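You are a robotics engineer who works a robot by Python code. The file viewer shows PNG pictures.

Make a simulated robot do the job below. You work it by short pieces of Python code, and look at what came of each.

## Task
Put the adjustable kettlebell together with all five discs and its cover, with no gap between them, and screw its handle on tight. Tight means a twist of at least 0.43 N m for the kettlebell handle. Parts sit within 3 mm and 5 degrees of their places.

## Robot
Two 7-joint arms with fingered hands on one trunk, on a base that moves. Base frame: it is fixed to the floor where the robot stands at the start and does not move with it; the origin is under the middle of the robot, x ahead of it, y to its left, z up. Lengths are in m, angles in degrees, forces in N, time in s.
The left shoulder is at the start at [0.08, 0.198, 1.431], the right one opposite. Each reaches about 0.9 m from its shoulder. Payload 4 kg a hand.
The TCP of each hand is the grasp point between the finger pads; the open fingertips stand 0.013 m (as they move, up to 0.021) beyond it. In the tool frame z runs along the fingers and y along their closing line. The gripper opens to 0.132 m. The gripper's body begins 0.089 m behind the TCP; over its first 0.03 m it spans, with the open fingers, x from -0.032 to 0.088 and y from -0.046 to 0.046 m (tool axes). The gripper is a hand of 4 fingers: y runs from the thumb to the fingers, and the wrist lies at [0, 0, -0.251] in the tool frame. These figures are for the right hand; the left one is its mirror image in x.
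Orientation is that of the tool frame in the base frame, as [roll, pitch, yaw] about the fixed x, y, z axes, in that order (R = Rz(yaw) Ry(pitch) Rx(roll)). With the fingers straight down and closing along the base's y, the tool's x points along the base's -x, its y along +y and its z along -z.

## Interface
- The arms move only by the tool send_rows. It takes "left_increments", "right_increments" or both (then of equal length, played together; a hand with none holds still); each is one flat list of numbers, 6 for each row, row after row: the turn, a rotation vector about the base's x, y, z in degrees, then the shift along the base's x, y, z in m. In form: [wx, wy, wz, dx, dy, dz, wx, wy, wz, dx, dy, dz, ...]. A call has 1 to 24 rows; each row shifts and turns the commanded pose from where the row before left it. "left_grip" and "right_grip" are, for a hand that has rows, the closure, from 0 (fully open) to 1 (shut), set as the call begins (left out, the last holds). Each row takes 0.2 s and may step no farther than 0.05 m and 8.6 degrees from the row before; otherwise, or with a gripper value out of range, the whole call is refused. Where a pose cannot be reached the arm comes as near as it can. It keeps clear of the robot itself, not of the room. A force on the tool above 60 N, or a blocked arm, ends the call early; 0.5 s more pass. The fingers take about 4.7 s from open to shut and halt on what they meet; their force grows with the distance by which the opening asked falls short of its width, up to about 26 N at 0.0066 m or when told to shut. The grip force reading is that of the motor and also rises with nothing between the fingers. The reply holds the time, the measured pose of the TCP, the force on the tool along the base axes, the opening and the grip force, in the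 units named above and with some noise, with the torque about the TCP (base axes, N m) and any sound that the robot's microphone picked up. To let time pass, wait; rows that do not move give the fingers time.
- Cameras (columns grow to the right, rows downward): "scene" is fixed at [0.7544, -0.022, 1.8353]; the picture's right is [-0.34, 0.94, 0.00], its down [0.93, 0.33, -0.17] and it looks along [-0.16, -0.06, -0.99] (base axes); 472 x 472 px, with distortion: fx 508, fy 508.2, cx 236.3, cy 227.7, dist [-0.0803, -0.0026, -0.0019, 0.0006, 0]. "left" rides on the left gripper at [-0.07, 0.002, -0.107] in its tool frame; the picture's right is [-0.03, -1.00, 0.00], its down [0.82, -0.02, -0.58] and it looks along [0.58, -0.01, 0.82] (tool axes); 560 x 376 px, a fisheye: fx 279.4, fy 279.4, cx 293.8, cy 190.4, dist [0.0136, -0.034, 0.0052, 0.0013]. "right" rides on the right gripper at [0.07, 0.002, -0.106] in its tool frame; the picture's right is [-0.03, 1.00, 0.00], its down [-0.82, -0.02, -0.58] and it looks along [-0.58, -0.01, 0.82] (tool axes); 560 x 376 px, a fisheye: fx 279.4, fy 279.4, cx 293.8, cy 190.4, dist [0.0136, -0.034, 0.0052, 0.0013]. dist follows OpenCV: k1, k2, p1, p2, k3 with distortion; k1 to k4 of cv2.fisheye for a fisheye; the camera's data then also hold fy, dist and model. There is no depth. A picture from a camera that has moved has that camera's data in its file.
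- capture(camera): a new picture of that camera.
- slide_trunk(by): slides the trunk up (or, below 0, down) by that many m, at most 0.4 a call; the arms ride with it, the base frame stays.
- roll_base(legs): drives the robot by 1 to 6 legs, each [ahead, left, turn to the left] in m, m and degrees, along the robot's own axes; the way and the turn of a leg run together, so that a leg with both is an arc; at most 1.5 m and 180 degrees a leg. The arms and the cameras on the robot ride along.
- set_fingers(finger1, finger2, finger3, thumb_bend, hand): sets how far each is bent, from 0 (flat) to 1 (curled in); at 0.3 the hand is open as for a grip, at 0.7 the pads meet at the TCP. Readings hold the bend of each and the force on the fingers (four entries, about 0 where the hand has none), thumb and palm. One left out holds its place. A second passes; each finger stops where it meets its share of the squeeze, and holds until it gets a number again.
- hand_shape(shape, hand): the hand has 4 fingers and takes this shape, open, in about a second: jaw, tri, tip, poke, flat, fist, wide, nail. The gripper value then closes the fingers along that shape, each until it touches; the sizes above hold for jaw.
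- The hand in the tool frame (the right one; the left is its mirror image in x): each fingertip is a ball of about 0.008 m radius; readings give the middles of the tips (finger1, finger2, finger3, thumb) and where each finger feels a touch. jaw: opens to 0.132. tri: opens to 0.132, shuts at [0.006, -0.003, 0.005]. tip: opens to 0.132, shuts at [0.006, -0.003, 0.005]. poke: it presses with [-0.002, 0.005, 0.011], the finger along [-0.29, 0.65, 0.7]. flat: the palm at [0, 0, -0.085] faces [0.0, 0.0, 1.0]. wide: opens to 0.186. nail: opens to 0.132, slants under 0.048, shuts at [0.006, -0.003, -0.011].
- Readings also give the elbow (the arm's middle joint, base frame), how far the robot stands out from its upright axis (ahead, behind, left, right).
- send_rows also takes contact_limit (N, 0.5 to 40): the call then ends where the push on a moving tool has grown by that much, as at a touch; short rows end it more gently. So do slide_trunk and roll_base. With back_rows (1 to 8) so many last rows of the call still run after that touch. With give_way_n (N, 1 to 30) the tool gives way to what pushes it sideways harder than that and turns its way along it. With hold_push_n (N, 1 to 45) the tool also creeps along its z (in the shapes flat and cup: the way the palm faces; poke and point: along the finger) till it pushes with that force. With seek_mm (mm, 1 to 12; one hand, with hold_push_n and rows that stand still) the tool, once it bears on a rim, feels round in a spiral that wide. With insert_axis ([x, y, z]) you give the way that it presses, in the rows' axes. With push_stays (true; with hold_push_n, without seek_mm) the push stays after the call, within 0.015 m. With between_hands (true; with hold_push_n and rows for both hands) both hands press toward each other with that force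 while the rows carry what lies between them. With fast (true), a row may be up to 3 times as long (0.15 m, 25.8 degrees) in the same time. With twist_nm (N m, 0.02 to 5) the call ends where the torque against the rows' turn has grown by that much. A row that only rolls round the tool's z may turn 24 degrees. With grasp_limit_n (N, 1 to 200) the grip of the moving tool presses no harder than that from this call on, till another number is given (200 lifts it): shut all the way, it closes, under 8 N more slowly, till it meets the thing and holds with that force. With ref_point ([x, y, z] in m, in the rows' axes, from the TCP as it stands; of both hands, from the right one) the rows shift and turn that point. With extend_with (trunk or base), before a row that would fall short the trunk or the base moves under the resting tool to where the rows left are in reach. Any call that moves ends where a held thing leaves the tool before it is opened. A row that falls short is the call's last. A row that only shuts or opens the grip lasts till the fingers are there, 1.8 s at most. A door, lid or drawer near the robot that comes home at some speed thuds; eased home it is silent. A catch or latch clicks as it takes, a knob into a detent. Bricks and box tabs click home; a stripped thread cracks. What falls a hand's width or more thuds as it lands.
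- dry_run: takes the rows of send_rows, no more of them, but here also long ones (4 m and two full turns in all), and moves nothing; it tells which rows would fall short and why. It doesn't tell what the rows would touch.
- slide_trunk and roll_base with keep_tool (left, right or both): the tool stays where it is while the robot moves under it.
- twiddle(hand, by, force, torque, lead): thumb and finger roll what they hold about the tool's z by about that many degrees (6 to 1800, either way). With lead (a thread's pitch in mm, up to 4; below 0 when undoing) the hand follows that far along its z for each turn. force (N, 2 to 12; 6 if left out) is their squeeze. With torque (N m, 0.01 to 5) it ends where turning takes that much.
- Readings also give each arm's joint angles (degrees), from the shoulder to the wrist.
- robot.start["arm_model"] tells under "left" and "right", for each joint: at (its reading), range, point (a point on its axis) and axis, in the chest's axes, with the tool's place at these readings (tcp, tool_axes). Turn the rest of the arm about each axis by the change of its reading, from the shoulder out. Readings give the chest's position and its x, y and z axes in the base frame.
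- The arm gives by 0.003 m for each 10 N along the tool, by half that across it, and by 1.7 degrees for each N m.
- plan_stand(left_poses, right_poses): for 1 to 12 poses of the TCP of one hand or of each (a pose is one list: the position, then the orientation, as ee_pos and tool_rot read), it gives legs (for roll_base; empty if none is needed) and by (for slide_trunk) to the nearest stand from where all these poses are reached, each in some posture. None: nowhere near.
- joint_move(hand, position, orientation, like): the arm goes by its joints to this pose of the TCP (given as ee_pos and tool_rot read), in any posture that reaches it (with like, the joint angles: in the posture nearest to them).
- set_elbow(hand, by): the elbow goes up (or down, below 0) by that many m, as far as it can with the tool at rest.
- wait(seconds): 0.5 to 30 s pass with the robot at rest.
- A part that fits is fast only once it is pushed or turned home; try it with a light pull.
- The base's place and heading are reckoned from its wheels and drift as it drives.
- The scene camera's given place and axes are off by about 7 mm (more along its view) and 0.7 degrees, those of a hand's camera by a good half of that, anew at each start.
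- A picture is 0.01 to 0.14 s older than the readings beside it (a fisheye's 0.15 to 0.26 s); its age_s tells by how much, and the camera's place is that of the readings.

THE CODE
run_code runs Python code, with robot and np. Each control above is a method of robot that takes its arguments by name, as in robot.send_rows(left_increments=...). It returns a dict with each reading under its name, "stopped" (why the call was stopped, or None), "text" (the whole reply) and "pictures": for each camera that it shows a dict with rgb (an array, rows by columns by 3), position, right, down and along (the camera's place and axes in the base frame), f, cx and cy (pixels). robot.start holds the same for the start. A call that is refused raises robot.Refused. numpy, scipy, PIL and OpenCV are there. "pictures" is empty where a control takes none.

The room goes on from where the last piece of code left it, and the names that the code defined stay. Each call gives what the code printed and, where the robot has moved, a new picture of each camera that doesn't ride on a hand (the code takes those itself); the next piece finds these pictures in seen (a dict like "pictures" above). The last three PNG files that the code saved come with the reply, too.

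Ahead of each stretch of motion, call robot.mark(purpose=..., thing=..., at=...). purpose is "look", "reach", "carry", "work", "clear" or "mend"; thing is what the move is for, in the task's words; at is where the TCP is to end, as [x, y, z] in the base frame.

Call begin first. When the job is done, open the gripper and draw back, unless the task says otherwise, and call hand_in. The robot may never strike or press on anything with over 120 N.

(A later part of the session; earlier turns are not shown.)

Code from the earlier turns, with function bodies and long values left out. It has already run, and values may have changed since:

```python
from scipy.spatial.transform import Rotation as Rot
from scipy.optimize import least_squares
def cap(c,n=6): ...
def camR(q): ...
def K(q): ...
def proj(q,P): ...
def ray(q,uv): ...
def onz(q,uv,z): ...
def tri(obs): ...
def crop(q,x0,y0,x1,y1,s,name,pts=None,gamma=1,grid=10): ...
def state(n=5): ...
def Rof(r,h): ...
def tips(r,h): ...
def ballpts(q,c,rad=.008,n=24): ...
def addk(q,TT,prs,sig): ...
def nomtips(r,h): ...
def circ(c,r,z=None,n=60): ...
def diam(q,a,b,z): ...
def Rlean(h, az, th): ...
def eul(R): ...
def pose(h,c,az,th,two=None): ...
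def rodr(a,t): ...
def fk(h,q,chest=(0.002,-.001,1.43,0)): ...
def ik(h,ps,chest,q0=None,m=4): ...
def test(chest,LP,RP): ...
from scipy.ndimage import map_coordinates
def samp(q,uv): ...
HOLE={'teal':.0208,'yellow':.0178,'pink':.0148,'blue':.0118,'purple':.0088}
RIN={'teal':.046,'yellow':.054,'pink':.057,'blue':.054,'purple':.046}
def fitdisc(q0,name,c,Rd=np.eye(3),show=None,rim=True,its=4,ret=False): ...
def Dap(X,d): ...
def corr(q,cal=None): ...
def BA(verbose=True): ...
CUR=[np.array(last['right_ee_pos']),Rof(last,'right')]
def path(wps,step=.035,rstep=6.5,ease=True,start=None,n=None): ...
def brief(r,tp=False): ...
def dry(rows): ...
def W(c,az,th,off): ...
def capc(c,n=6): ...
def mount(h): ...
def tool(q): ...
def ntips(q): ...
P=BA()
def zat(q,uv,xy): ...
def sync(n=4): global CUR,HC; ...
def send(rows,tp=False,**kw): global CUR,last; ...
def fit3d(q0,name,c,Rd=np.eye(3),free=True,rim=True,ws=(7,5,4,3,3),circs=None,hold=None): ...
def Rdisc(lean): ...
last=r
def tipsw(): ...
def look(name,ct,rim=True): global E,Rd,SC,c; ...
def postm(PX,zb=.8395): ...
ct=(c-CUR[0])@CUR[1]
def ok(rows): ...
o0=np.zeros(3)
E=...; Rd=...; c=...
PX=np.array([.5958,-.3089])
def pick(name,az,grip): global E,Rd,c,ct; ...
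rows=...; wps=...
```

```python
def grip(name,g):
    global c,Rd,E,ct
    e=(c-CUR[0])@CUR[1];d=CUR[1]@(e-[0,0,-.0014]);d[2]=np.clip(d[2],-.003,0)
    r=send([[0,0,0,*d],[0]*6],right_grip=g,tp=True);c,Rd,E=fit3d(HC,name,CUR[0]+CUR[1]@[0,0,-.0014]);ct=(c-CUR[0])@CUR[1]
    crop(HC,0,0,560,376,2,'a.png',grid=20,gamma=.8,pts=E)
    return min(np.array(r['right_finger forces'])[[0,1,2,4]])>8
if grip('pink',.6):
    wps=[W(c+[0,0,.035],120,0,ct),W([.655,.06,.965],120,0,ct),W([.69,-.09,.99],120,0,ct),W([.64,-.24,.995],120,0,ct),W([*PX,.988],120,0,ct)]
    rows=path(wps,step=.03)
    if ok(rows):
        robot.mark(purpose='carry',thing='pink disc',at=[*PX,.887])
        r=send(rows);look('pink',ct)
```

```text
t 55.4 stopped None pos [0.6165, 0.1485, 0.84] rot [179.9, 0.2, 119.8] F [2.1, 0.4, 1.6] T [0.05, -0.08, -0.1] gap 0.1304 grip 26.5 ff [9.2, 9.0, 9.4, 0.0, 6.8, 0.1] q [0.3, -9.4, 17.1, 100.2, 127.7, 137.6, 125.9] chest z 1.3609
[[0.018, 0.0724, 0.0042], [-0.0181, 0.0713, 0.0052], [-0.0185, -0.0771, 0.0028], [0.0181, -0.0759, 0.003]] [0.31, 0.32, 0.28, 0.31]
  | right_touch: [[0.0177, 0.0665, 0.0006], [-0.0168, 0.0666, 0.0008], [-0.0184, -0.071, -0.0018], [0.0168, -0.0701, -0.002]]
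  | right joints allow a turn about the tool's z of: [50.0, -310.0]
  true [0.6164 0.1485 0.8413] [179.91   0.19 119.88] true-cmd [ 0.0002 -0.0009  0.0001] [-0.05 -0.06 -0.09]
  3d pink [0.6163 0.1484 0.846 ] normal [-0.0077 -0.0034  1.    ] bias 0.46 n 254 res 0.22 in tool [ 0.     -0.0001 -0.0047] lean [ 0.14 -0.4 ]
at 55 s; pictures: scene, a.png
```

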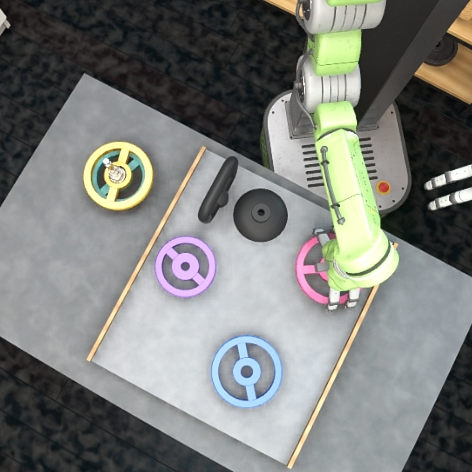

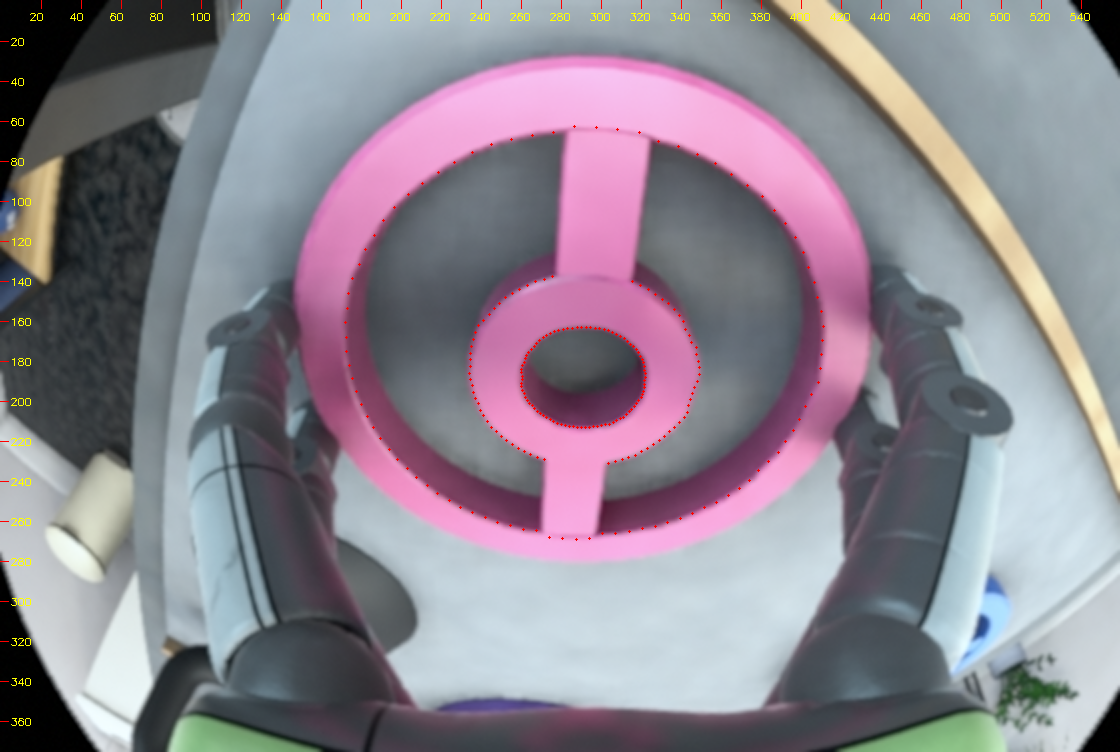

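```python
wps=[W(c+[0,0,.035],120,0,ct),W([.655,.06,.965],120,0,ct),W([.69,-.09,.99],120,0,ct),W([.64,-.24,.995],120,0,ct),W([*PX,.988],120,0,ct)]
rows=path(wps,step=.03)
if ok(rows):
    robot.mark(purpose='carry',thing='pink disc',at=[*PX,.884])
    r=send(rows);look('pink',ct)
    c2,_,_=fit3d(HC,'yellow',[*PX,.8726],free=False,ws=(4,3,2),circs=[(.0267,1),(.054,-1)])
```

```text
22 every row is in reach
t 61.0 stopped None pos [0.5946, -0.3085, 0.9827] rot [179.9, -0.2, 120.3] F [-0.1, 1.0, -8.1] T [-0.01, 0.01, -0.01] gap 0.1265 grip 25.8 ff [26.9, 24.7, 26.9, 0.1, 23.8, 0.1] q [76.1, -16.2, 73.8, 57.3, 115.1, 153.8, 36.8] chest z 1.3601
  | right_touch: [[0.0181, 0.0652, 0.0007], [-0.0169, 0.0662, 0.0007], [-0.0175, -0.0698, -0.0008], [0.0166, -0.0679, -0.0008]]
  | right joints allow a turn about the tool's z of: [140.0, -220.0]
  true [ 0.5953 -0.3083  0.9835] [179.93  -0.22 120.35] true-cmd [-0.0006  0.0005  0.0002] [0.23 0.06 0.35]
  3d pink [ 0.5946 -0.3091  0.9866] normal [ 0.0095 -0.0104  0.9999] bias -0.21 n 214 res 0.57 in tool [-0.0003 -0.001  -0.0031] lean [0.57 0.23]
  3d yellow [ 0.5967 -0.3079  0.8738] normal [0. 0. 1.] bias 0.36 n 94 res 0.39 in tool [-0.0008  0.0013  0.1098] lean [-0.22  0.07]
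at 61 s; pictures: scene, b.png
```

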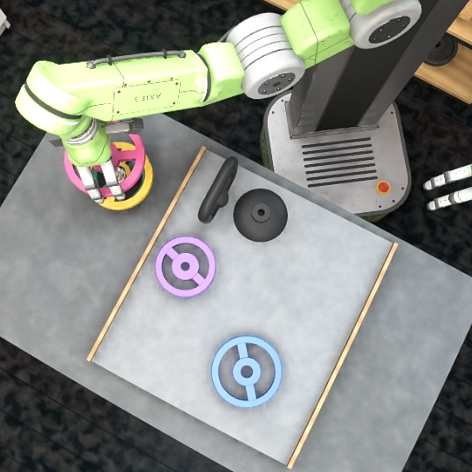

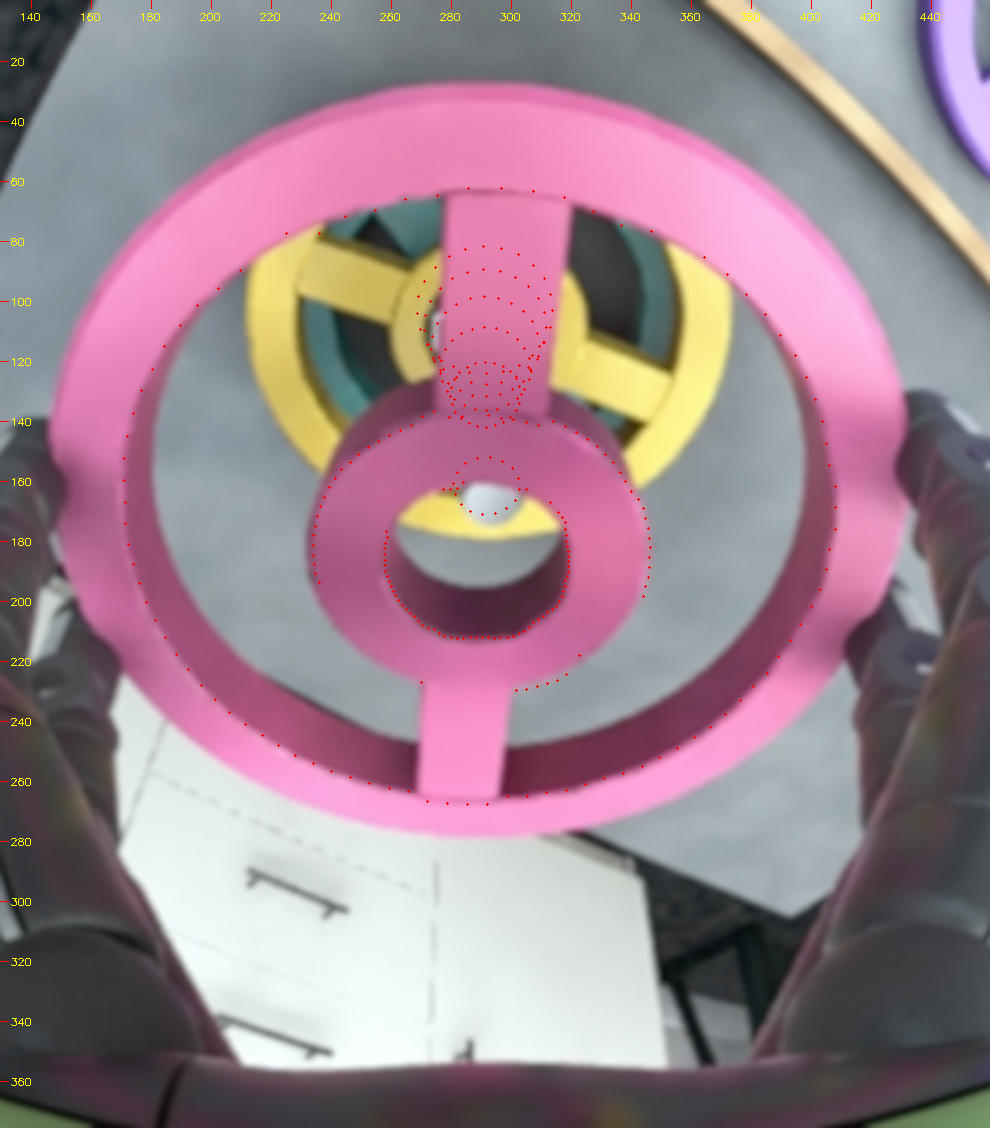

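```python
def fit3d(q0,name,c,Rd=np.eye(3),free=True,rim=True,ws=(7,5,4,3,3),circs=None,hold=None):
    q=corr(q0);c=np.array(c,float)
    circs=circs or [(HOLE[name]-.0001,-1),(.0267,1)]+([(RIN[name],-1)] if rim else [])
    g=np.sqrt(q['rgbf'])*16
    a=np.tile(np.linspace(0,2*np.pi,90,endpoint=False),len(circs));rad=np.repeat([k[0] for k in circs],90);sg=np.repeat([k[1] for k in circs],90);dz=np.repeat([k[2] if len(k)>2 else 0 for k in circs],90)
    def model(cc,R):
        pt=lambda a,r:proj(q,cc+np.c_[np.cos(a)*r,np.sin(a)*r,dz]@R.T)
        p0=pt(a,rad);tg=pt(a+.01,rad)-p0;nn=np.c_[tg[:,1],-tg[:,0]];nn/=np.linalg.norm(nn,axis=1)[:,None]
        nn*=(sg*np.sign(((pt(a,rad+.001)-p0)*nn).sum(1)))[:,None];return p0,nn
    for w in ws:
        p0,nn=model(c,Rd);s=np.arange(-w,w+.01,.25);uv=p0[:,None]+s[None,:,None]*nn[:,None]
        v=np.stack([map_coordinates(g[...,k],[uv[...,1],uv[...,0]],order=3,mode='nearest') for k in range(3)],2);d=np.linalg.norm(np.gradient(v,.25,axis=1),axis=2)/1.73;k=d.argmax(1);mx=d.max(1)
        ok=(k>1)&(k<len(s)-2)&(mx>3.5)&(p0[:,1]>3)&(p0[:,0]>3)
        ww=np.clip(d-.7*mx[:,None],0,None)*(abs(np.arange(len(s))[None]-k[:,None])<8)+1e-12;E=p0+nn*((ww*s).sum(1)/ww.sum(1))[:,None]
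        def f(x):
            p,_=model(c+x[:3],Rot.from_rotvec([x[3],x[4],0]).as_matrix()@Rd)
            return np.r_[(((E-p)*nn).sum(1)-x[5])[ok],x[3:5]*(1 if free else 1e5),(x[2]*1e6 if hold else 0),(x[5]-.45)*np.ones(10)]
        so=least_squares(f,np.r_[np.zeros(5),.45],loss='soft_l1',f_scale=.3,x_scale=[.001]*3+[.01]*2+[.3])
        c=c+so.x[:3];Rd=Rot.from_rotvec([so.x[3],so.x[4],0]).as_matrix()@Rd
    t=tool(q0) if q0['cam']!='scene' else CUR;nt=Rd[:,2]@t[1]
    print('  3d',name,c,'normal',Rd[:,2],'bias',so.x[5].round(2),'n',ok.sum(),'res',np.median(abs(so.fun)).round(2),'in tool',(c-t[0])@t[1],'lean',np.degrees([np.arctan2(-nt[0],-nt[2]),np.arcsin(nt[1])]).round(2))
    return c,Rd,E[ok]
c,Rd,E=fit3d(HC,'pink',c,ws=(3,3,2));ct=(c-CUR[0])@CUR[1]
c2,_,_=fit3d(HC,'yellow',c2,free=False,ws=(3,2),circs=[(.0267,1),(.054,-1)])
pt_=onz(corr(HC),(294,165.3),.9635)[0];print(pt_)
tg=(pt_[:2]+c2[:2])/2
r=send(path([W([*tg,.965],120,0,ct),W([*tg,.911],120,0,ct)],step=.016));look('pink',ct)
c2,_,E2=fit3d(HC,'yellow',[*c[:2],.8726],free=False,ws=(4,3,2),circs=[(.0267,1),(.054,-1)])
crop(HC,130,0,460,376,3,'b.png',grid=20,gamma=.8,pts=np.r_[E2,proj(corr(HC),postm(c[:2]))])
```

```text
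3d pink [ 0.5941 -0.3089  0.987 ] normal [ 0.0001 -0.0114  0.9999] bias 0.26 n 244 res 0.25 in tool [ 0.0001 -0.0013 -0.0035] lean [ 0.34 -0.26]
  3d yellow [ 0.5966 -0.3079  0.8734] normal [0. 0. 1.] bias 0.33 n 96 res 0.4 in tool [-0.0007  0.0012  0.1101] lean [-0.22  0.07]
[ 0.5971 -0.3088  0.9635]
t 62.7 stopped None pos [0.5976, -0.3071, 0.9063] rot [-179.9, 0.0, 119.8] F [-0.1, 1.1, -7.8] T [0.01, 0.0, -0.02] gap 0.1256 grip 26.2 ff [26.9, 24.6, 26.5, 0.0, 24.4, 0.1] q [75.7, -13.4, 58.1, 62.7, 128.3, 136.7, 51.2] chest z 1.3612
  | right_touch: [[0.0184, 0.0677, -0.0002], [-0.0172, 0.0673, 0.0007], [-0.0179, -0.069, 0.0003], [0.0171, -0.068, -0.0009]]
  | right joints allow a turn about the tool's z of: [140.0, -230.0]
  true [ 0.5971 -0.3094  0.9076] [-179.86    0.07  119.84] true-cmd [-0.001  -0.0016  0.0001] [-0.13  0.09 -0.16]
  3d pink [ 0.5964 -0.3097  0.9114] normal [ 0.0013 -0.0044  1.    ] bias 0.5 n 236 res 0.33 in tool [ 0.0001 -0.0008 -0.0038] lean [ 0.33 -0.2 ]
  3d yellow [ 0.5952 -0.31    0.8725] normal [ 0. -0.  1.] bias 0.61 n 91 res 0.3 in tool [ 0.0004 -0.0019  0.0351] lean [ 0.07 -0.14]
at 63 s; pictures: scene, b.png
```

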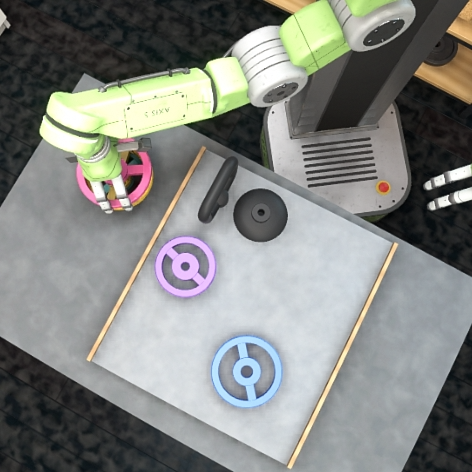

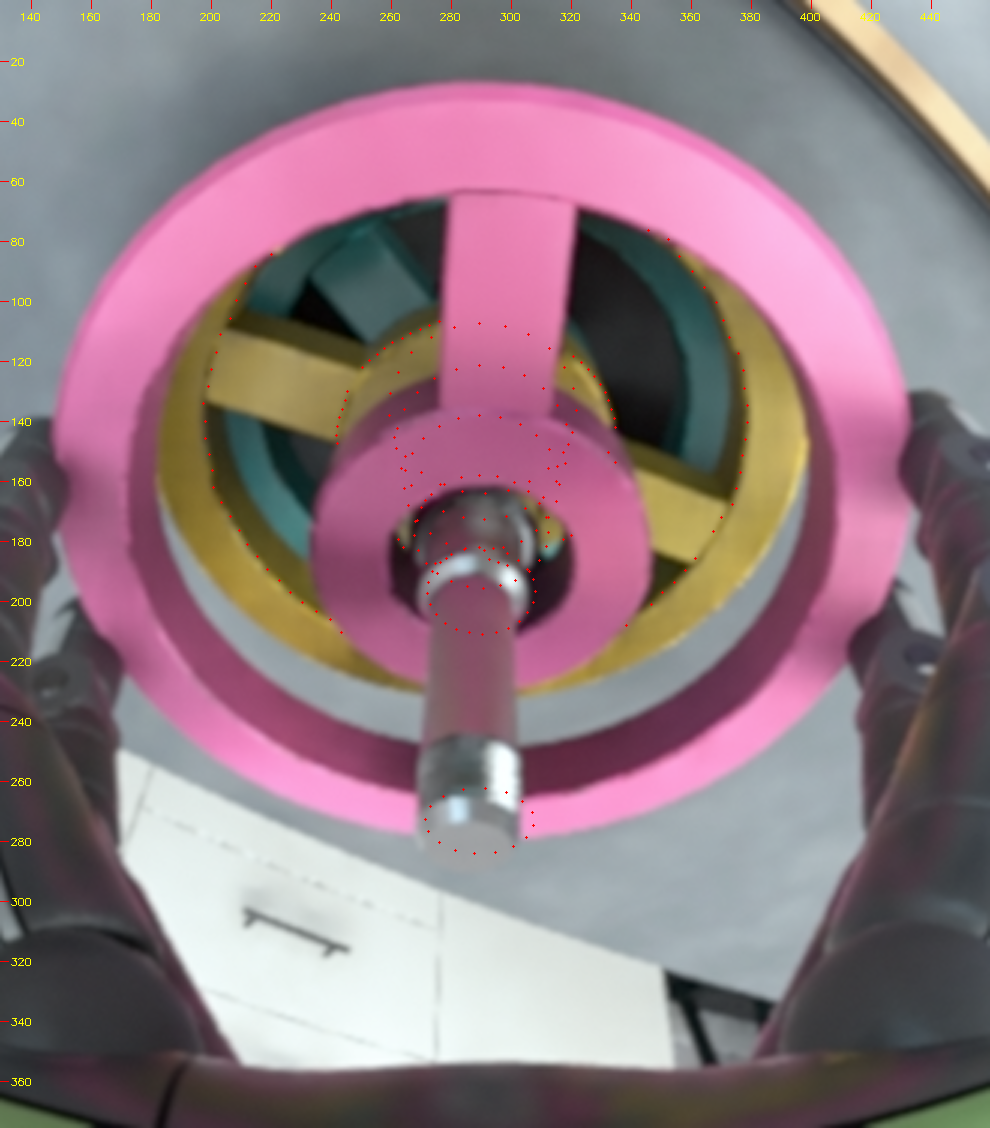

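```python
x=onz(corr(HC),(286,280.5),.9635)[0];print((x-CUR[0])@CUR[1])
def seat(name,d,h,lim=9):
    n=int(np.ceil((h+.0028)/.003));dz=-(h+.0028)/n
    rows=[[0,0,0,d[0],d[1],dz]]+[[0,0,0,0,0,dz]]*(n-1)
    r=send(rows,contact_limit=lim);look(name,ct);return r
ct=(c-CUR[0])@CUR[1]
r=seat('pink',((c2+x)/2-c)[:2],c[2]-c2[2]-.016,10)
```

```text
[ 0.0003 -0.002  -0.0559]
t 65.0 stopped None pos [0.5966, -0.3088, 0.8849] rot [-179.6, 0.1, 119.9] F [0.7, -1.6, 0.0] T [-0.02, 0.19, -0.01] gap 0.1254 grip 26.0 ff [26.5, 24.9, 26.7, 0.0, 24.4, 0.0] q [75.7, -12.2, 53.6, 63.3, 131.3, 132.0, 54.4] chest z 1.3607
  | right_touch: [[0.0172, 0.0676, -0.0001], [-0.0176, 0.0664, -0.0009], [-0.0183, -0.0691, -0.0003], [0.0172, -0.0693, -0.0012]]
  | right joints allow a turn about the tool's z of: [130.0, -240.0]
  true [ 0.5973 -0.3091  0.8849] [-179.66    0.3   119.87] true-cmd [0.0014 0.0006 0.0029] [-0.3   0.06  0.02]
  3d pink [ 0.597  -0.3092  0.8888] normal [-0.0037 -0.0025  1.    ] bias 0.62 n 224 res 0.28 in tool [ 0.0001 -0.0003 -0.004 ] lean [ 0.32 -0.59]
at 65 s; pictures: scene, b.png
```

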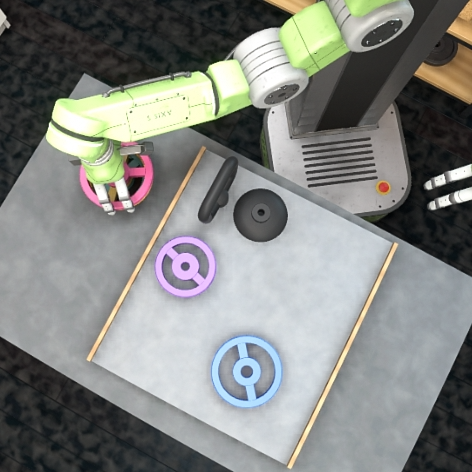

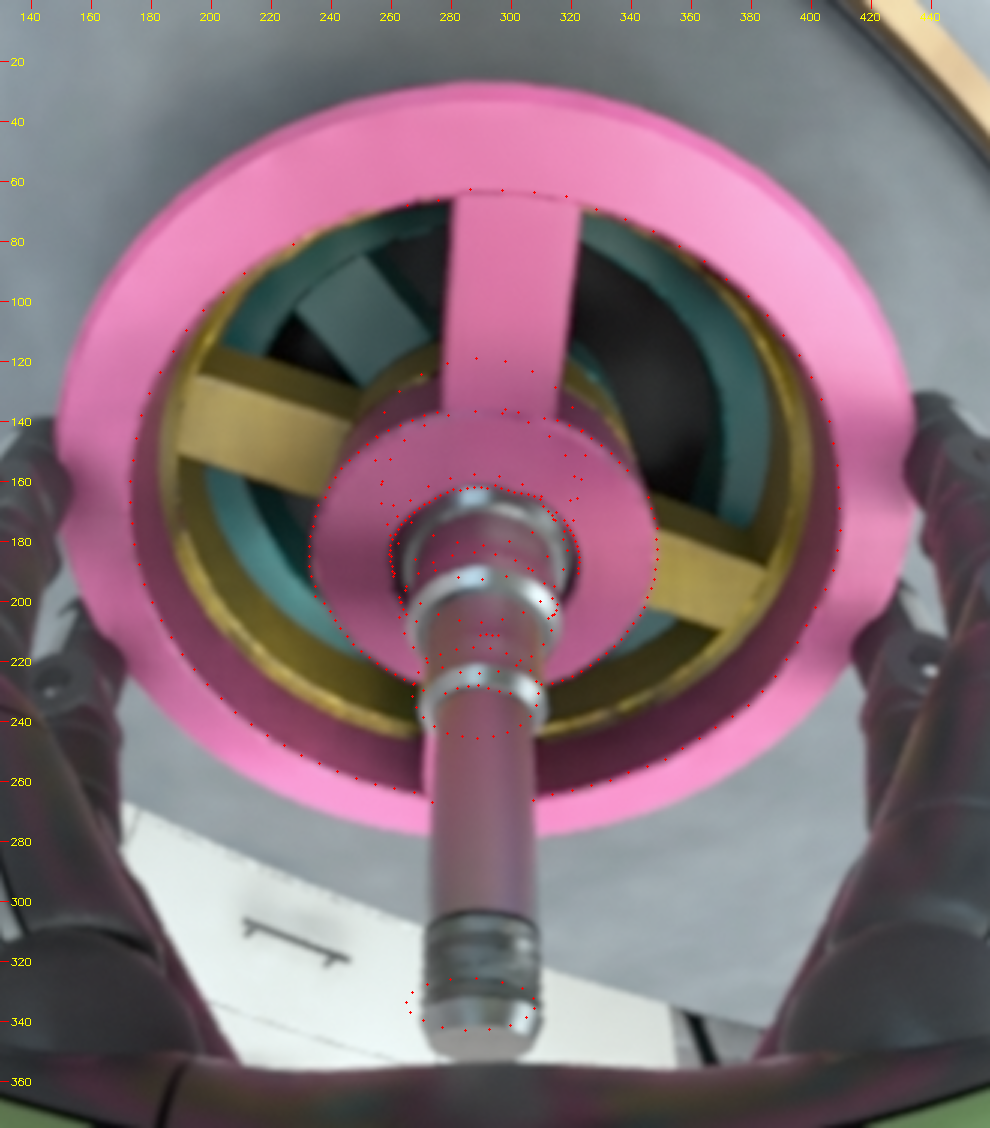

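```python
PX=np.array([.5962,-.3089])
for n in ['blue','purple']:
    cc,_,_=fitdisc(SC,n,P[n],ret=True);print(cc-P[n]);P[n]=cc
robot.mark(purpose='clear',thing='pink disc',at=[*CUR[0][:2],.985])
r=send(np.zeros((1,6)),right_grip=.17)
c,Rd,E=fit3d(HC,'pink',c,ws=(4,3,3))
wps=[W([*CUR[0][:2],.95],120,0,o0),W([.625,-.275,.988],120,0,o0),W([.74,-.11,.985],120,0,o0),W([.835,.03,.93],120,0,o0),W([*P['blue'][:2],.885],120,0,o0)]
rows=path(wps)
def hover(name):
    global c,Rd,E
    c,Rd,E=fit3d(HC,name,P[name],free=False)
    T=tipsw();T[:,2]=.839
    crop(HC,0,0,560,376,2,'b.png',grid=20,gamma=.8,pts=np.vstack([E]+[proj(corr(HC),circ(t,.008,n=16)) for t in T]))
if ok(np.r_[rows,[[0,0,0,0,0,-.043]]]) and last['right_finger_gap']>.145:
    robot.mark(purpose='reach',thing='blue disc',at=[*P['blue'][:2],.844])
    r=send(rows);hover('blue')
```

```text
blue scene [0.8575 0.0635 0.8448] radii [0.0117 0.0262 0.0542] n [72 66 67] rms 0.22
[0.0001 0.0002 0.    ]
purple scene [ 0.7131 -0.1193  0.8448] radii [0.0087 0.0263 0.0462] n [72 61 64] rms 0.21
[-0.0003  0.0002  0.    ]
t 67.5 stopped None pos [0.5963, -0.309, 0.8852] rot [-179.6, 0.1, 119.9] F [0.3, -0.6, -0.5] T [0.01, 0.01, 0.03] gap 0.1544 grip 0.0 ff [0.1, 0.0, 0.1, 0.1, 0.1, 0.1] q [75.7, -12.0, 53.6, 63.1, 131.2, 132.2, 54.2] chest z 1.3606
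  | left_mean force: [-0.06, -0.16, 0.12]
  | right_mean force: [0.22, 0.0, -1.79]
  | right joints allow a turn about the tool's z of: [130.0, -240.0]
  true [ 0.597  -0.3092  0.8852] [-179.62    0.22  119.87] true-cmd [-0.0003 -0.0001  0.0003] [ 0.05  0.07 -0.  ]
  3d pink [ 0.597  -0.3092  0.8889] normal [-0.0043 -0.0016  1.    ] bias 0.6 n 230 res 0.35 in tool [ 0.0001 -0.     -0.0037] lean [ 0.18 -0.64]
20 every row is in reach
t 71.8 stopped None pos [0.8564, 0.0657, 0.8814] rot [180.0, -0.2, 119.8] F [-0.6, 0.0, 0.0] T [-0.01, -0.01, -0.02] gap 0.1548 grip 0.0 ff [0.1, 0.0, 0.0, 0.0, 0.1, 0.0] q [20.7, 31.5, 12.8, 54.3, 138.1, 122.1, 115.7] chest z 1.361
  | right joints allow a turn about the tool's z of: [50.0, -300.0]
  true [0.8561 0.0648 0.8815] [179.89  -0.17 119.77] true-cmd [-0.0014  0.0013 -0.0035] [ 0.2  -0.01 -0.23]
  3d blue [0.8577 0.0608 0.8465] normal [-0. -0.  1.] bias 0.41 n 262 res 0.2 in tool [-0.0044 -0.0007  0.035 ] lean [-0.17  0.11]
at 72 s; pictures: scene, b.png
```

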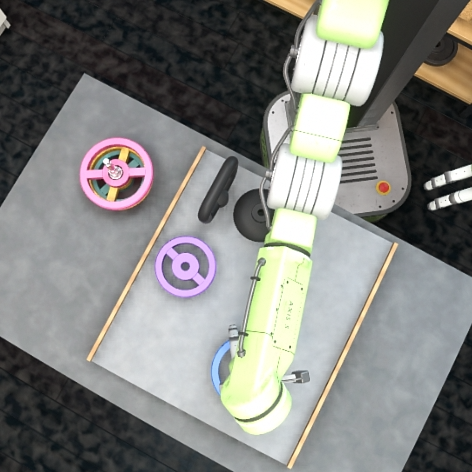

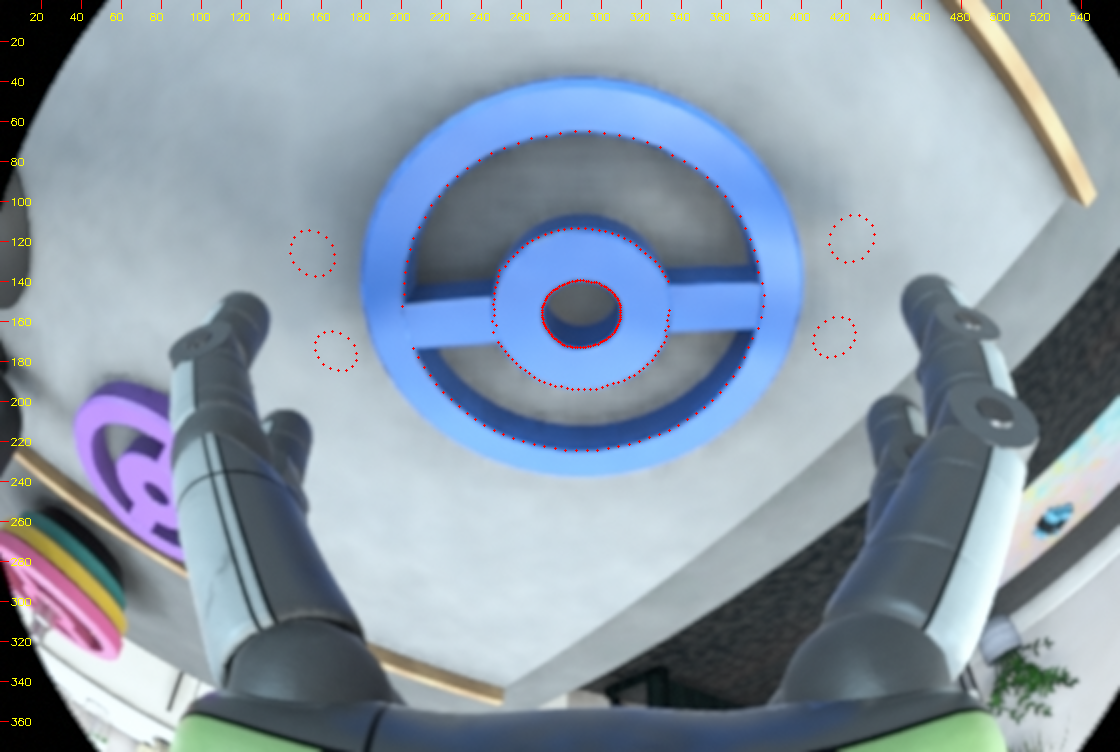

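```python
def pick(name,az,g,zt=-.001):
    global c,Rd,E,ct
    c0=c.copy();w=W(c0,az,0,[0,0,zt])
    r=send(path([[w[0]+[0,0,.018],w[1]],w],step=.012),contact_limit=6)
    c,Rd,E=fit3d(HC,name,CUR[0]+CUR[1]@[0,0,zt],free=False);e=(c-CUR[0])@CUR[1]-[0,0,zt]
    good=(not r['stopped']) and abs(e).max()<.003
    if good:
        d=CUR[1]@e if abs(e).max()>.001 else np.zeros(3)
        r=send([[0,0,0,*d]]+[[0]*6]*(3 if d.any() else 0),right_grip=g,tp=True);c,Rd,E=fit3d(HC,name,CUR[0]+CUR[1]@[0,0,zt]);ct=(c-CUR[0])@CUR[1]
        good=min(np.array(r['right_finger forces'])[[0,1,2,4]])>6
    crop(HC,0,0,560,376,2,'a.png',grid=20,gamma=.8,pts=E);return good
if pick('blue',120,.6):
    wps=[W(c+[0,0,.03],120,0,ct),W([.80,-.03,.955],120,0,ct),W([.66,-.22,.997],120,0,ct),W([*PX,.989],120,0,ct)]
    rows=path(wps,step=.03)
    if ok(rows):
        robot.mark(purpose='carry',thing='blue disc',at=[*PX,.903])
        r=send(rows);look('blue',ct)
        c2,_,_=fit3d(HC,'pink',[*PX,.8888],free=False,ws=(4,3,2),circs=[(.0267,1),(.057,-1)])
```

```text
t 73.8 stopped None pos [0.8577, 0.0612, 0.8445] rot [179.9, -0.2, 120.3] F [-0.8, 0.6, 0.0] T [0.0, -0.02, -0.05] gap 0.1548 grip 0.1 ff [0.1, 0.0, 0.0, 0.0, 0.0, 0.0] q [21.2, 34.0, 7.9, 50.7, 143.2, 112.9, 119.7] chest z 1.361
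  | right joints allow a turn about the tool's z of: [50.0, -300.0]
  true [0.8583 0.0603 0.8458] [179.91  -0.22 120.44] true-cmd [ 0.0006 -0.0004  0.0003] [0.24 0.03 0.44]
  3d blue [0.8585 0.061  0.8462] normal [-0. -0.  1.] bias 0.53 n 270 res 0.19 in tool [ 0.0004  0.0006 -0.0004] lean [-0.22  0.09]
t 75.1 stopped None pos [0.8586, 0.0607, 0.8449] rot [179.8, -0.3, 120.3] F [1.8, 0.4, 0.0] T [0.04, -0.02, 0.03] gap 0.1244 grip 25.9 ff [22.1, 24.0, 25.3, 0.1, 18.5, 0.0] q [21.2, 34.0, 7.8, 50.7, 143.4, 112.7, 119.8] chest z 1.3605
[[0.0186, 0.0674, 0.0059], [-0.0182, 0.0683, 0.0056], [-0.0177, -0.0706, 0.0046], [0.0185, -0.0704, 0.0046]] [0.34, 0.34, 0.32, 0.32]
  | left_mean force: [0.03, 0.07, 0.17]
  | right_mean force: [0.77, 0.39, -0.07]
  | right_touch: [[0.0169, 0.0633, 0.004], [-0.0181, 0.0629, 0.0042], [-0.0176, -0.0658, 0.0034], [0.0178, -0.0663, 0.0029]]
  | right joints allow a turn about the tool's z of: [50.0, -300.0]
  true [0.8588 0.061  0.8455] [179.82  -0.27 120.45] true-cmd [ 0.0005  0.0007 -0.0004] [ 0.09 -0.05  0.01]
  3d blue [0.8579 0.0607 0.8466] normal [ 0.001  -0.0043  1.    ] bias 0.54 n 269 res 0.19 in tool [ 0.0002 -0.0009 -0.0012] lean [-0.03  0.1 ]
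20 every row is in reach
t 79.5 stopped None pos [0.5955, -0.309, 0.9872] rot [179.8, 0.1, 119.9] F [-0.4, -0.4, -7.2] T [0.0, 0.0, -0.02] gap 0.1247 grip 26.4 ff [22.5, 25.0, 26.5, 0.0, 20.6, 0.0] q [76.1, -14.9, 71.4, 60.0, 111.8, 157.6, 34.0] chest z 1.3601
  | right_touch: [[0.0176, 0.0625, 0.0052], [-0.0182, 0.0623, 0.0036], [-0.0174, -0.0654, 0.0023], [0.0178, -0.066, 0.0014]]
  | right joints allow a turn about the tool's z of: [140.0, -220.0]
  true [ 0.5974 -0.3086  0.9858] [179.76   0.04 119.96] true-cmd [ 0.0004 -0.     -0.002 ] [ 0.09 -0.23 -0.03]
  3d blue [ 0.5966 -0.3092  0.9862] normal [-0.0072  0.0125  0.9999] bias 0.24 n 257 res 0.41 in tool [-0.0001 -0.001  -0.0003] lean [-0.79  0.24]
  3d pink [ 0.5943 -0.3081  0.8936] normal [0. 0. 1.] bias 0.27 n 42 res 0.47 in tool [ 0.0021 -0.0028  0.0922] lean [0.04 0.24]
at 80 s; pictures: scene, a.png, b.png
```

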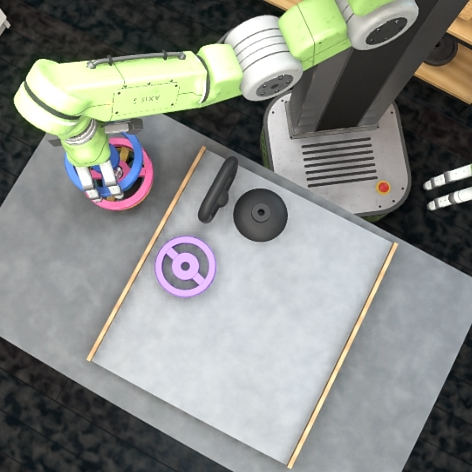

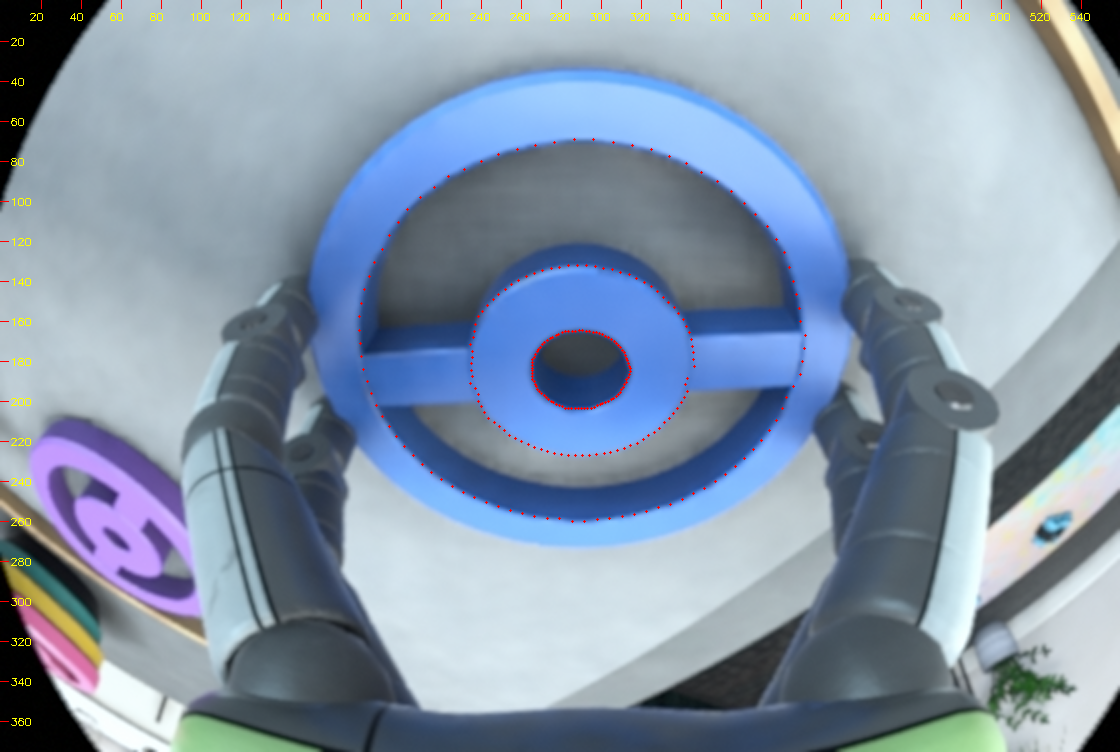

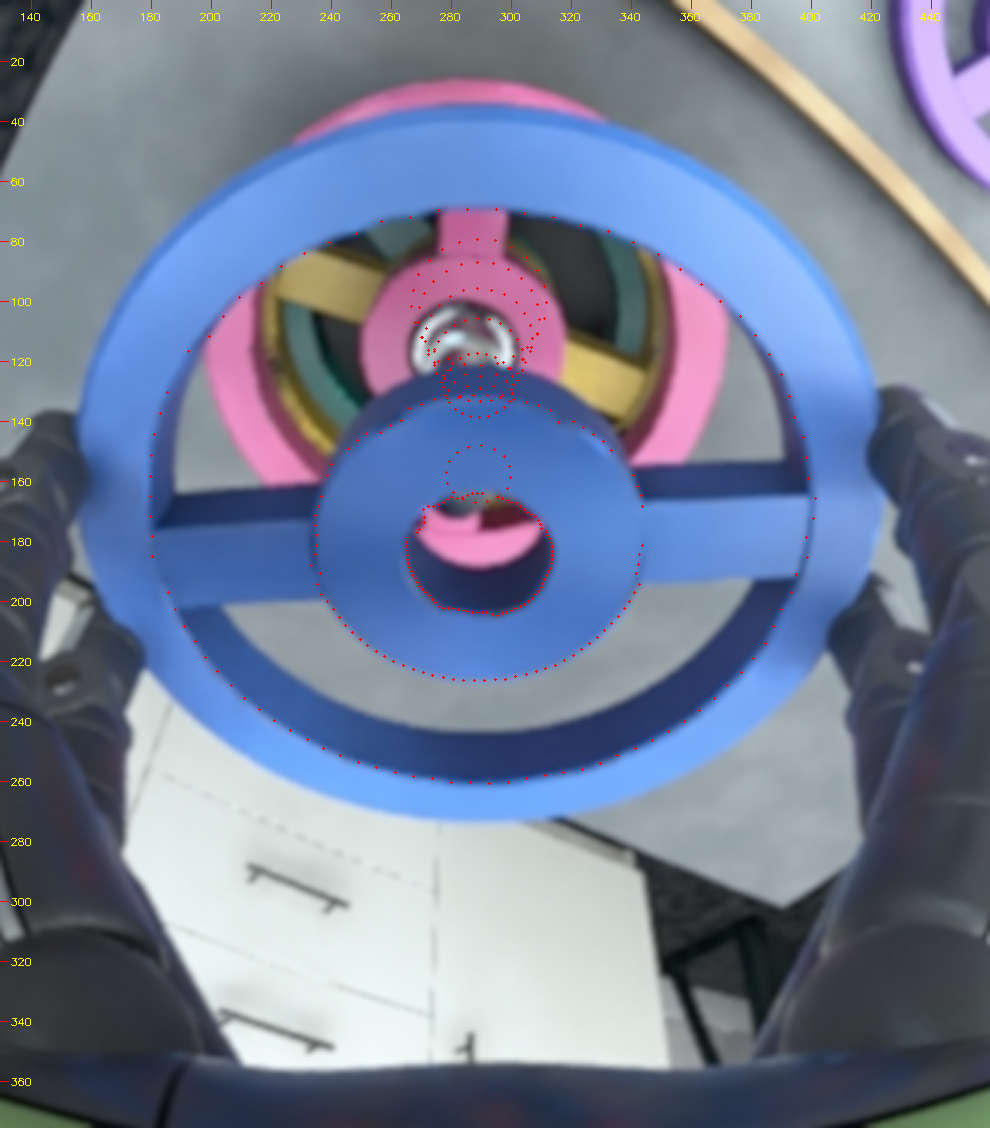

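```python
pb=onz(corr(HC),(283.8,115.5),.8888)[0];pt_=onz(corr(HC),(283,163),.9635)[0];print(pb,pt_)
c2,_,_=fit3d(HC,'pink',pb,free=False,ws=(3,2,2),circs=[(.0147,-1),(.0267,1),(.057,-1),(.0715,1,-.002)])
tg=(pt_[:2]+c2[:2])/2
r=send(path([W([*tg,.978],120,0,ct),W([*tg,.927],120,0,ct)],step=.013));look('blue',ct)
c2,_,E2=fit3d(HC,'pink',[*c[:2],.8888],free=False,ws=(5,3,2),circs=[(.0267,1),(.057,-1)])
crop(HC,130,0,460,376,3,'b.png',grid=20,gamma=.8,pts=np.r_[E2,proj(corr(HC),postm(c[:2]))])
```

```text
[ 0.5932 -0.3121  0.8888] [ 0.5941 -0.3119  0.9635]
  3d pink [ 0.5945 -0.314   0.8856] normal [ 0. -0.  1.] bias 0.26 n 181 res 0.39 in tool [-0.0031 -0.0057  0.1002] lean [0.04 0.24]
t 81.2 stopped None pos [0.5955, -0.3119, 0.925] rot [-179.7, 0.1, 119.9] F [0.7, 3.4, -7.4] T [0.07, -0.02, 0.0] gap 0.1237 grip 26.2 ff [23.2, 28.2, 25.8, 0.1, 21.8, 0.0] q [76.3, -12.5, 58.6, 64.4, 123.5, 143.0, 45.8] chest z 1.3592
  | right_touch: [[0.0166, 0.0628, 0.004], [-0.0173, 0.0639, 0.0038], [-0.0171, -0.066, 0.003], [0.0181, -0.0661, 0.0015]]
  | right joints allow a turn about the tool's z of: [140.0, -230.0]
  true [ 0.5954 -0.3118  0.9245] [-179.72    0.05  119.94] true-cmd [ 0.0003  0.0008 -0.0014] [-0.18  0.22 -0.06]
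  3d blue [ 0.5948 -0.3123  0.9249] normal [0.0007 0.0055 1.    ] bias 0.16 n 236 res 0.55 in tool [-0.0002 -0.0008 -0.0005] lean [-0.21 -0.09]
  3d pink [ 0.5937 -0.3089  0.895 ] normal [0. 0. 1.] bias 0.31 n 44 res 0.4 in tool [0.0034 0.0002 0.0295] lean [ 0.05 -0.28]
at 81 s; pictures: scene, b.png
```

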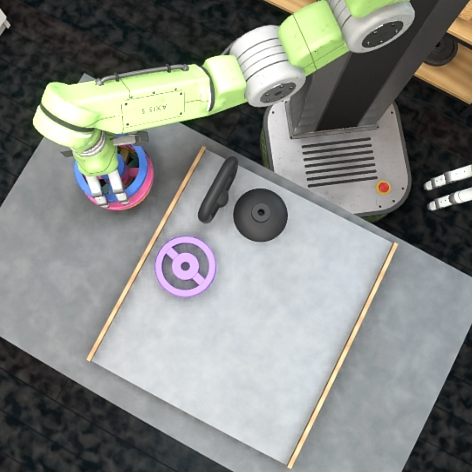

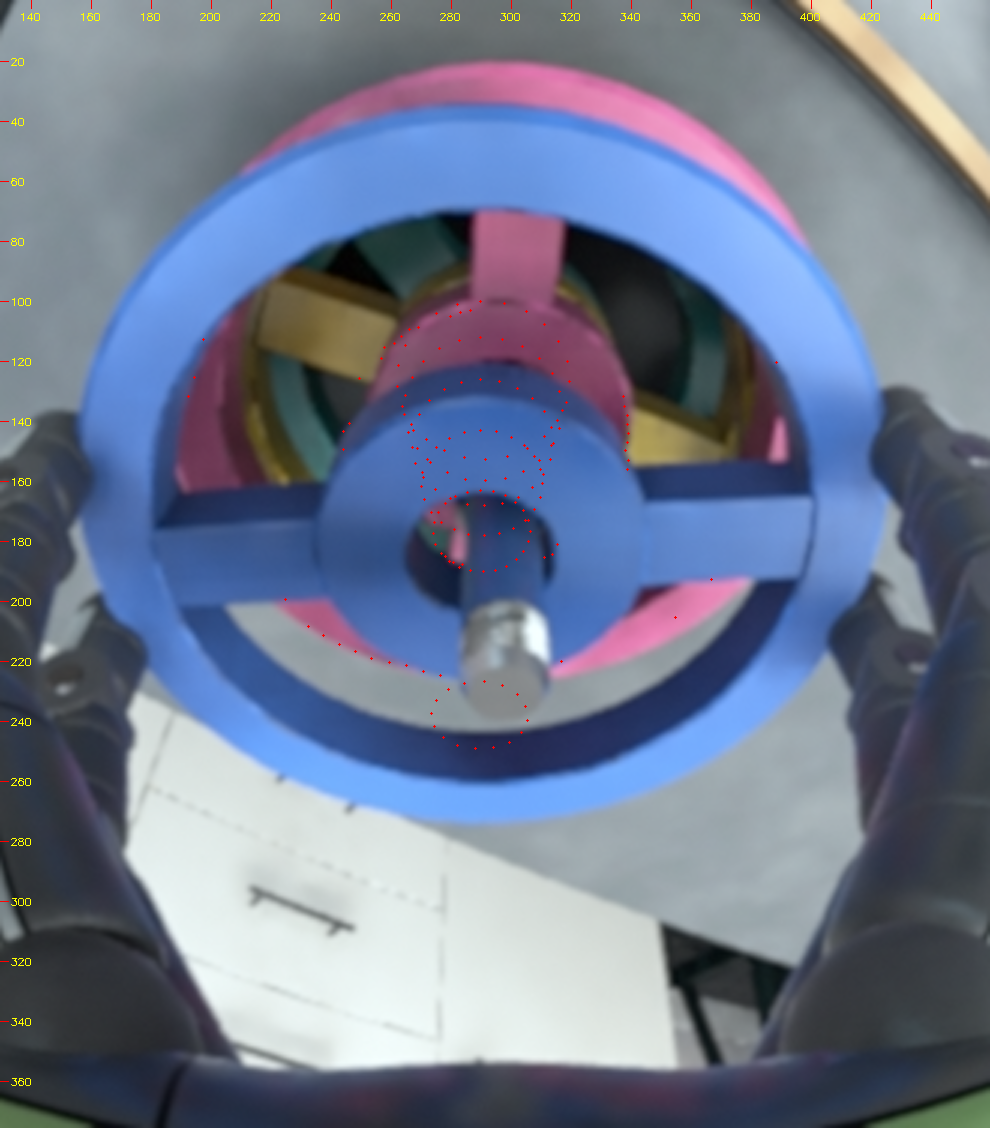

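```python
x=onz(corr(HC),(298.5,228.5),.9635)[0];print(x,(x-CUR[0])@CUR[1],x-c,HC['age_s'])
d=((x-c)[:2]*1.2+np.array([.0026,.0055]))/2;print(d)
DR=np.zeros(3)   # running sum of (camera pose - command), to keep the commanded frame
def sync(n=4):
    global CUR,HC,DR
    HC=capc('right',n);t=tool(HC);DR=DR+t[0]-CUR[0];print('  true',t[0],eul(t[1]).round(2),'true-cmd',t[0]-CUR[0],'DR',DR,np.degrees(Rot.from_matrix(t[1]@CUR[1].T).as_rotvec()).round(2));CUR=t;return HC
rows=[[0,0,0,*(d*.6),-.001],[0,0,0,*(d*.4),-.0015]]+[[0,0,0,0,0,-.003]]*7
r=send(rows,contact_limit=9);look('blue',ct)
```

```text
[ 0.5939 -0.3038  0.9635] [ 0.0077  0.0025 -0.0391] [-0.0009  0.0085  0.0386] 0.226
[0.0008 0.0079]
t 83.1 stopped stopped in row 7 (right hand): the force on the tool changed by as much as was asked; the commanded pose now lies on the row's line, as far along as the tool got pos [0.5954, -0.3048, 0.9199] rot [-179.6, 0.6, 119.9] F [0.1, 0.1, -4.6] T [-0.05, -0.04, -0.01] gap 0.1237 grip 25.9 ff [21.9, 27.6, 26.8, 0.0, 22.2, 0.1] q [75.5, -13.5, 57.2, 66.6, 124.5, 141.5, 47.6] chest z 1.3602
  | right_touch: [[0.0166, 0.0627, 0.0043], [-0.0176, 0.063, 0.0038], [-0.0168, -0.0658, 0.0031], [0.018, -0.0649, 0.002]]
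  | right joints allow a turn about the tool's z of: [140.0, -230.0]
  | stopped in row 7 (right hand): the force on the tool changed by as much as was asked; the commanded pose now lies on the row's line, as far along as the tool got
  true [ 0.5952 -0.3066  0.9199] [-179.62    0.62  119.93] true-cmd [-0.0009 -0.0027  0.0189] DR [-0.0009 -0.0027  0.0189] [-0.54 -0.21 -0.  ]
  3d blue [ 0.5945 -0.3069  0.9211] normal [-0.0058  0.0208  0.9998] bias 0.62 n 234 res 0.33 in tool [ 0.0001 -0.0008 -0.0012] lean [-0.58 -0.07]
at 83 s; pictures: scene, b.png
```

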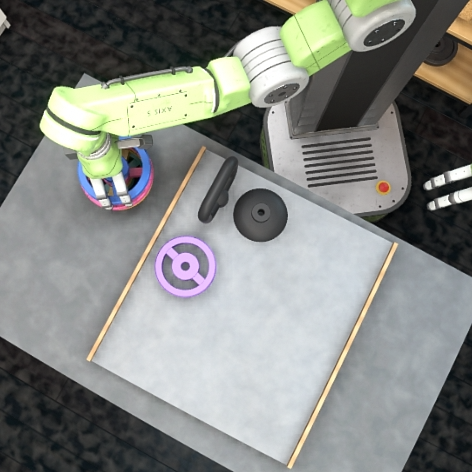

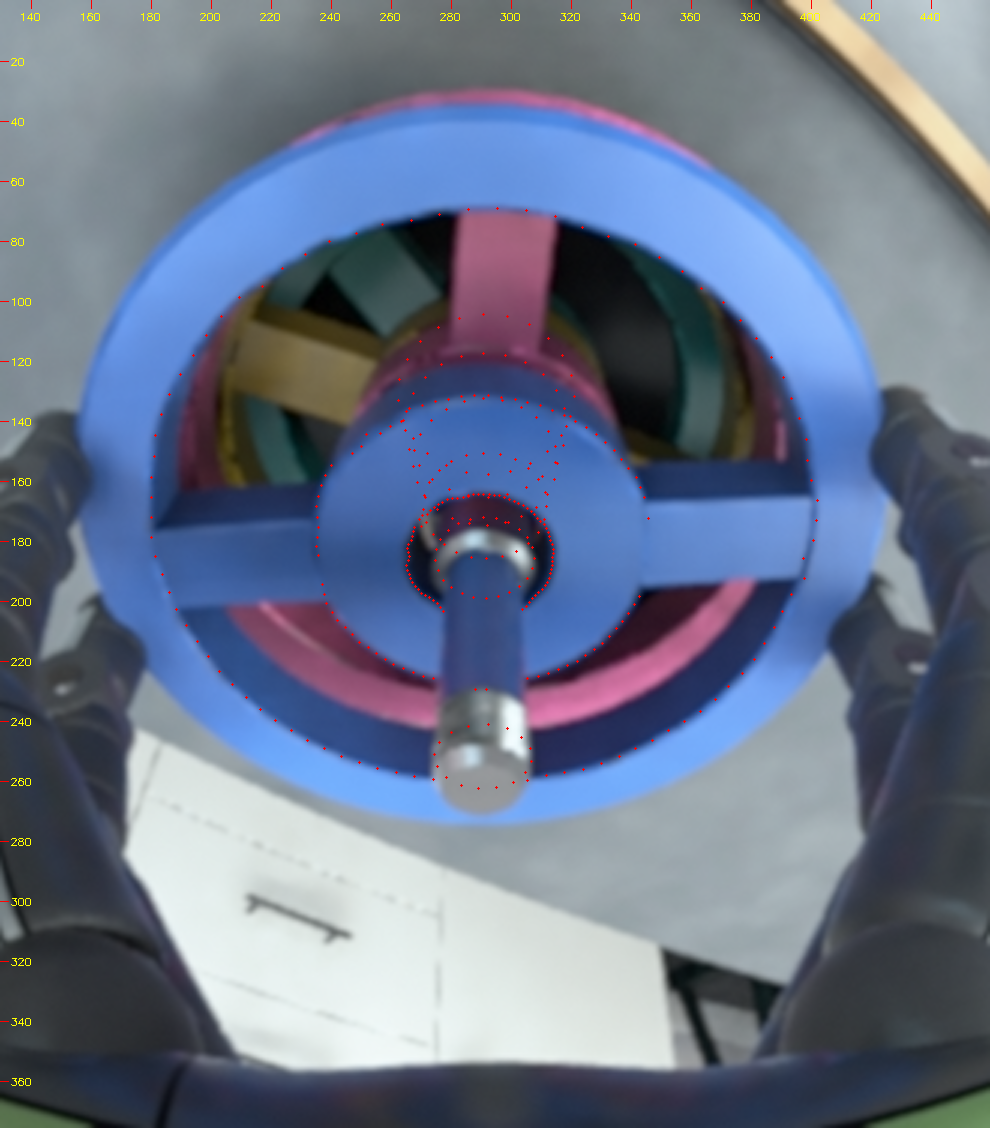

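```python
q=corr(HC)
for uv,z in [((290.3,261),.9635),((290.3,261),.9645),((291,187.5),.9185)]: x=onz(q,uv,z)[0];print(x,(x-CUR[0])@CUR[1])
c2,_,E2=fit3d(HC,'pink',[.596,-.309,.8888],free=False,ws=(3,3,2),circs=[(.0267,1),(.057,-1)])
print('hole bottom',c-.016*Rd[:,2])
crop(HC,150,20,430,290,4,'b.png',grid=20,gamma=.7,pts=np.r_[E2,proj(corr(HC),postm(c2[:2],.8408))])
```

```text
[ 0.5968 -0.3103  0.9635] [-0.0044 -0.0007 -0.0436]
[ 0.5963 -0.3092  0.9645] [-0.0032 -0.0007 -0.0446]
[ 0.5964 -0.3094  0.9185] [-0.003  -0.0003  0.0014]
  3d pink [ 0.5964 -0.3092  0.89  ] normal [0. 0. 1.] bias 0.41 n 66 res 0.3 in tool [-0.0025 -0.0001  0.0299] lean [ 0.62 -0.38]
hole bottom [ 0.5946 -0.3072  0.9051]
at 83 s; pictures: b.png
```

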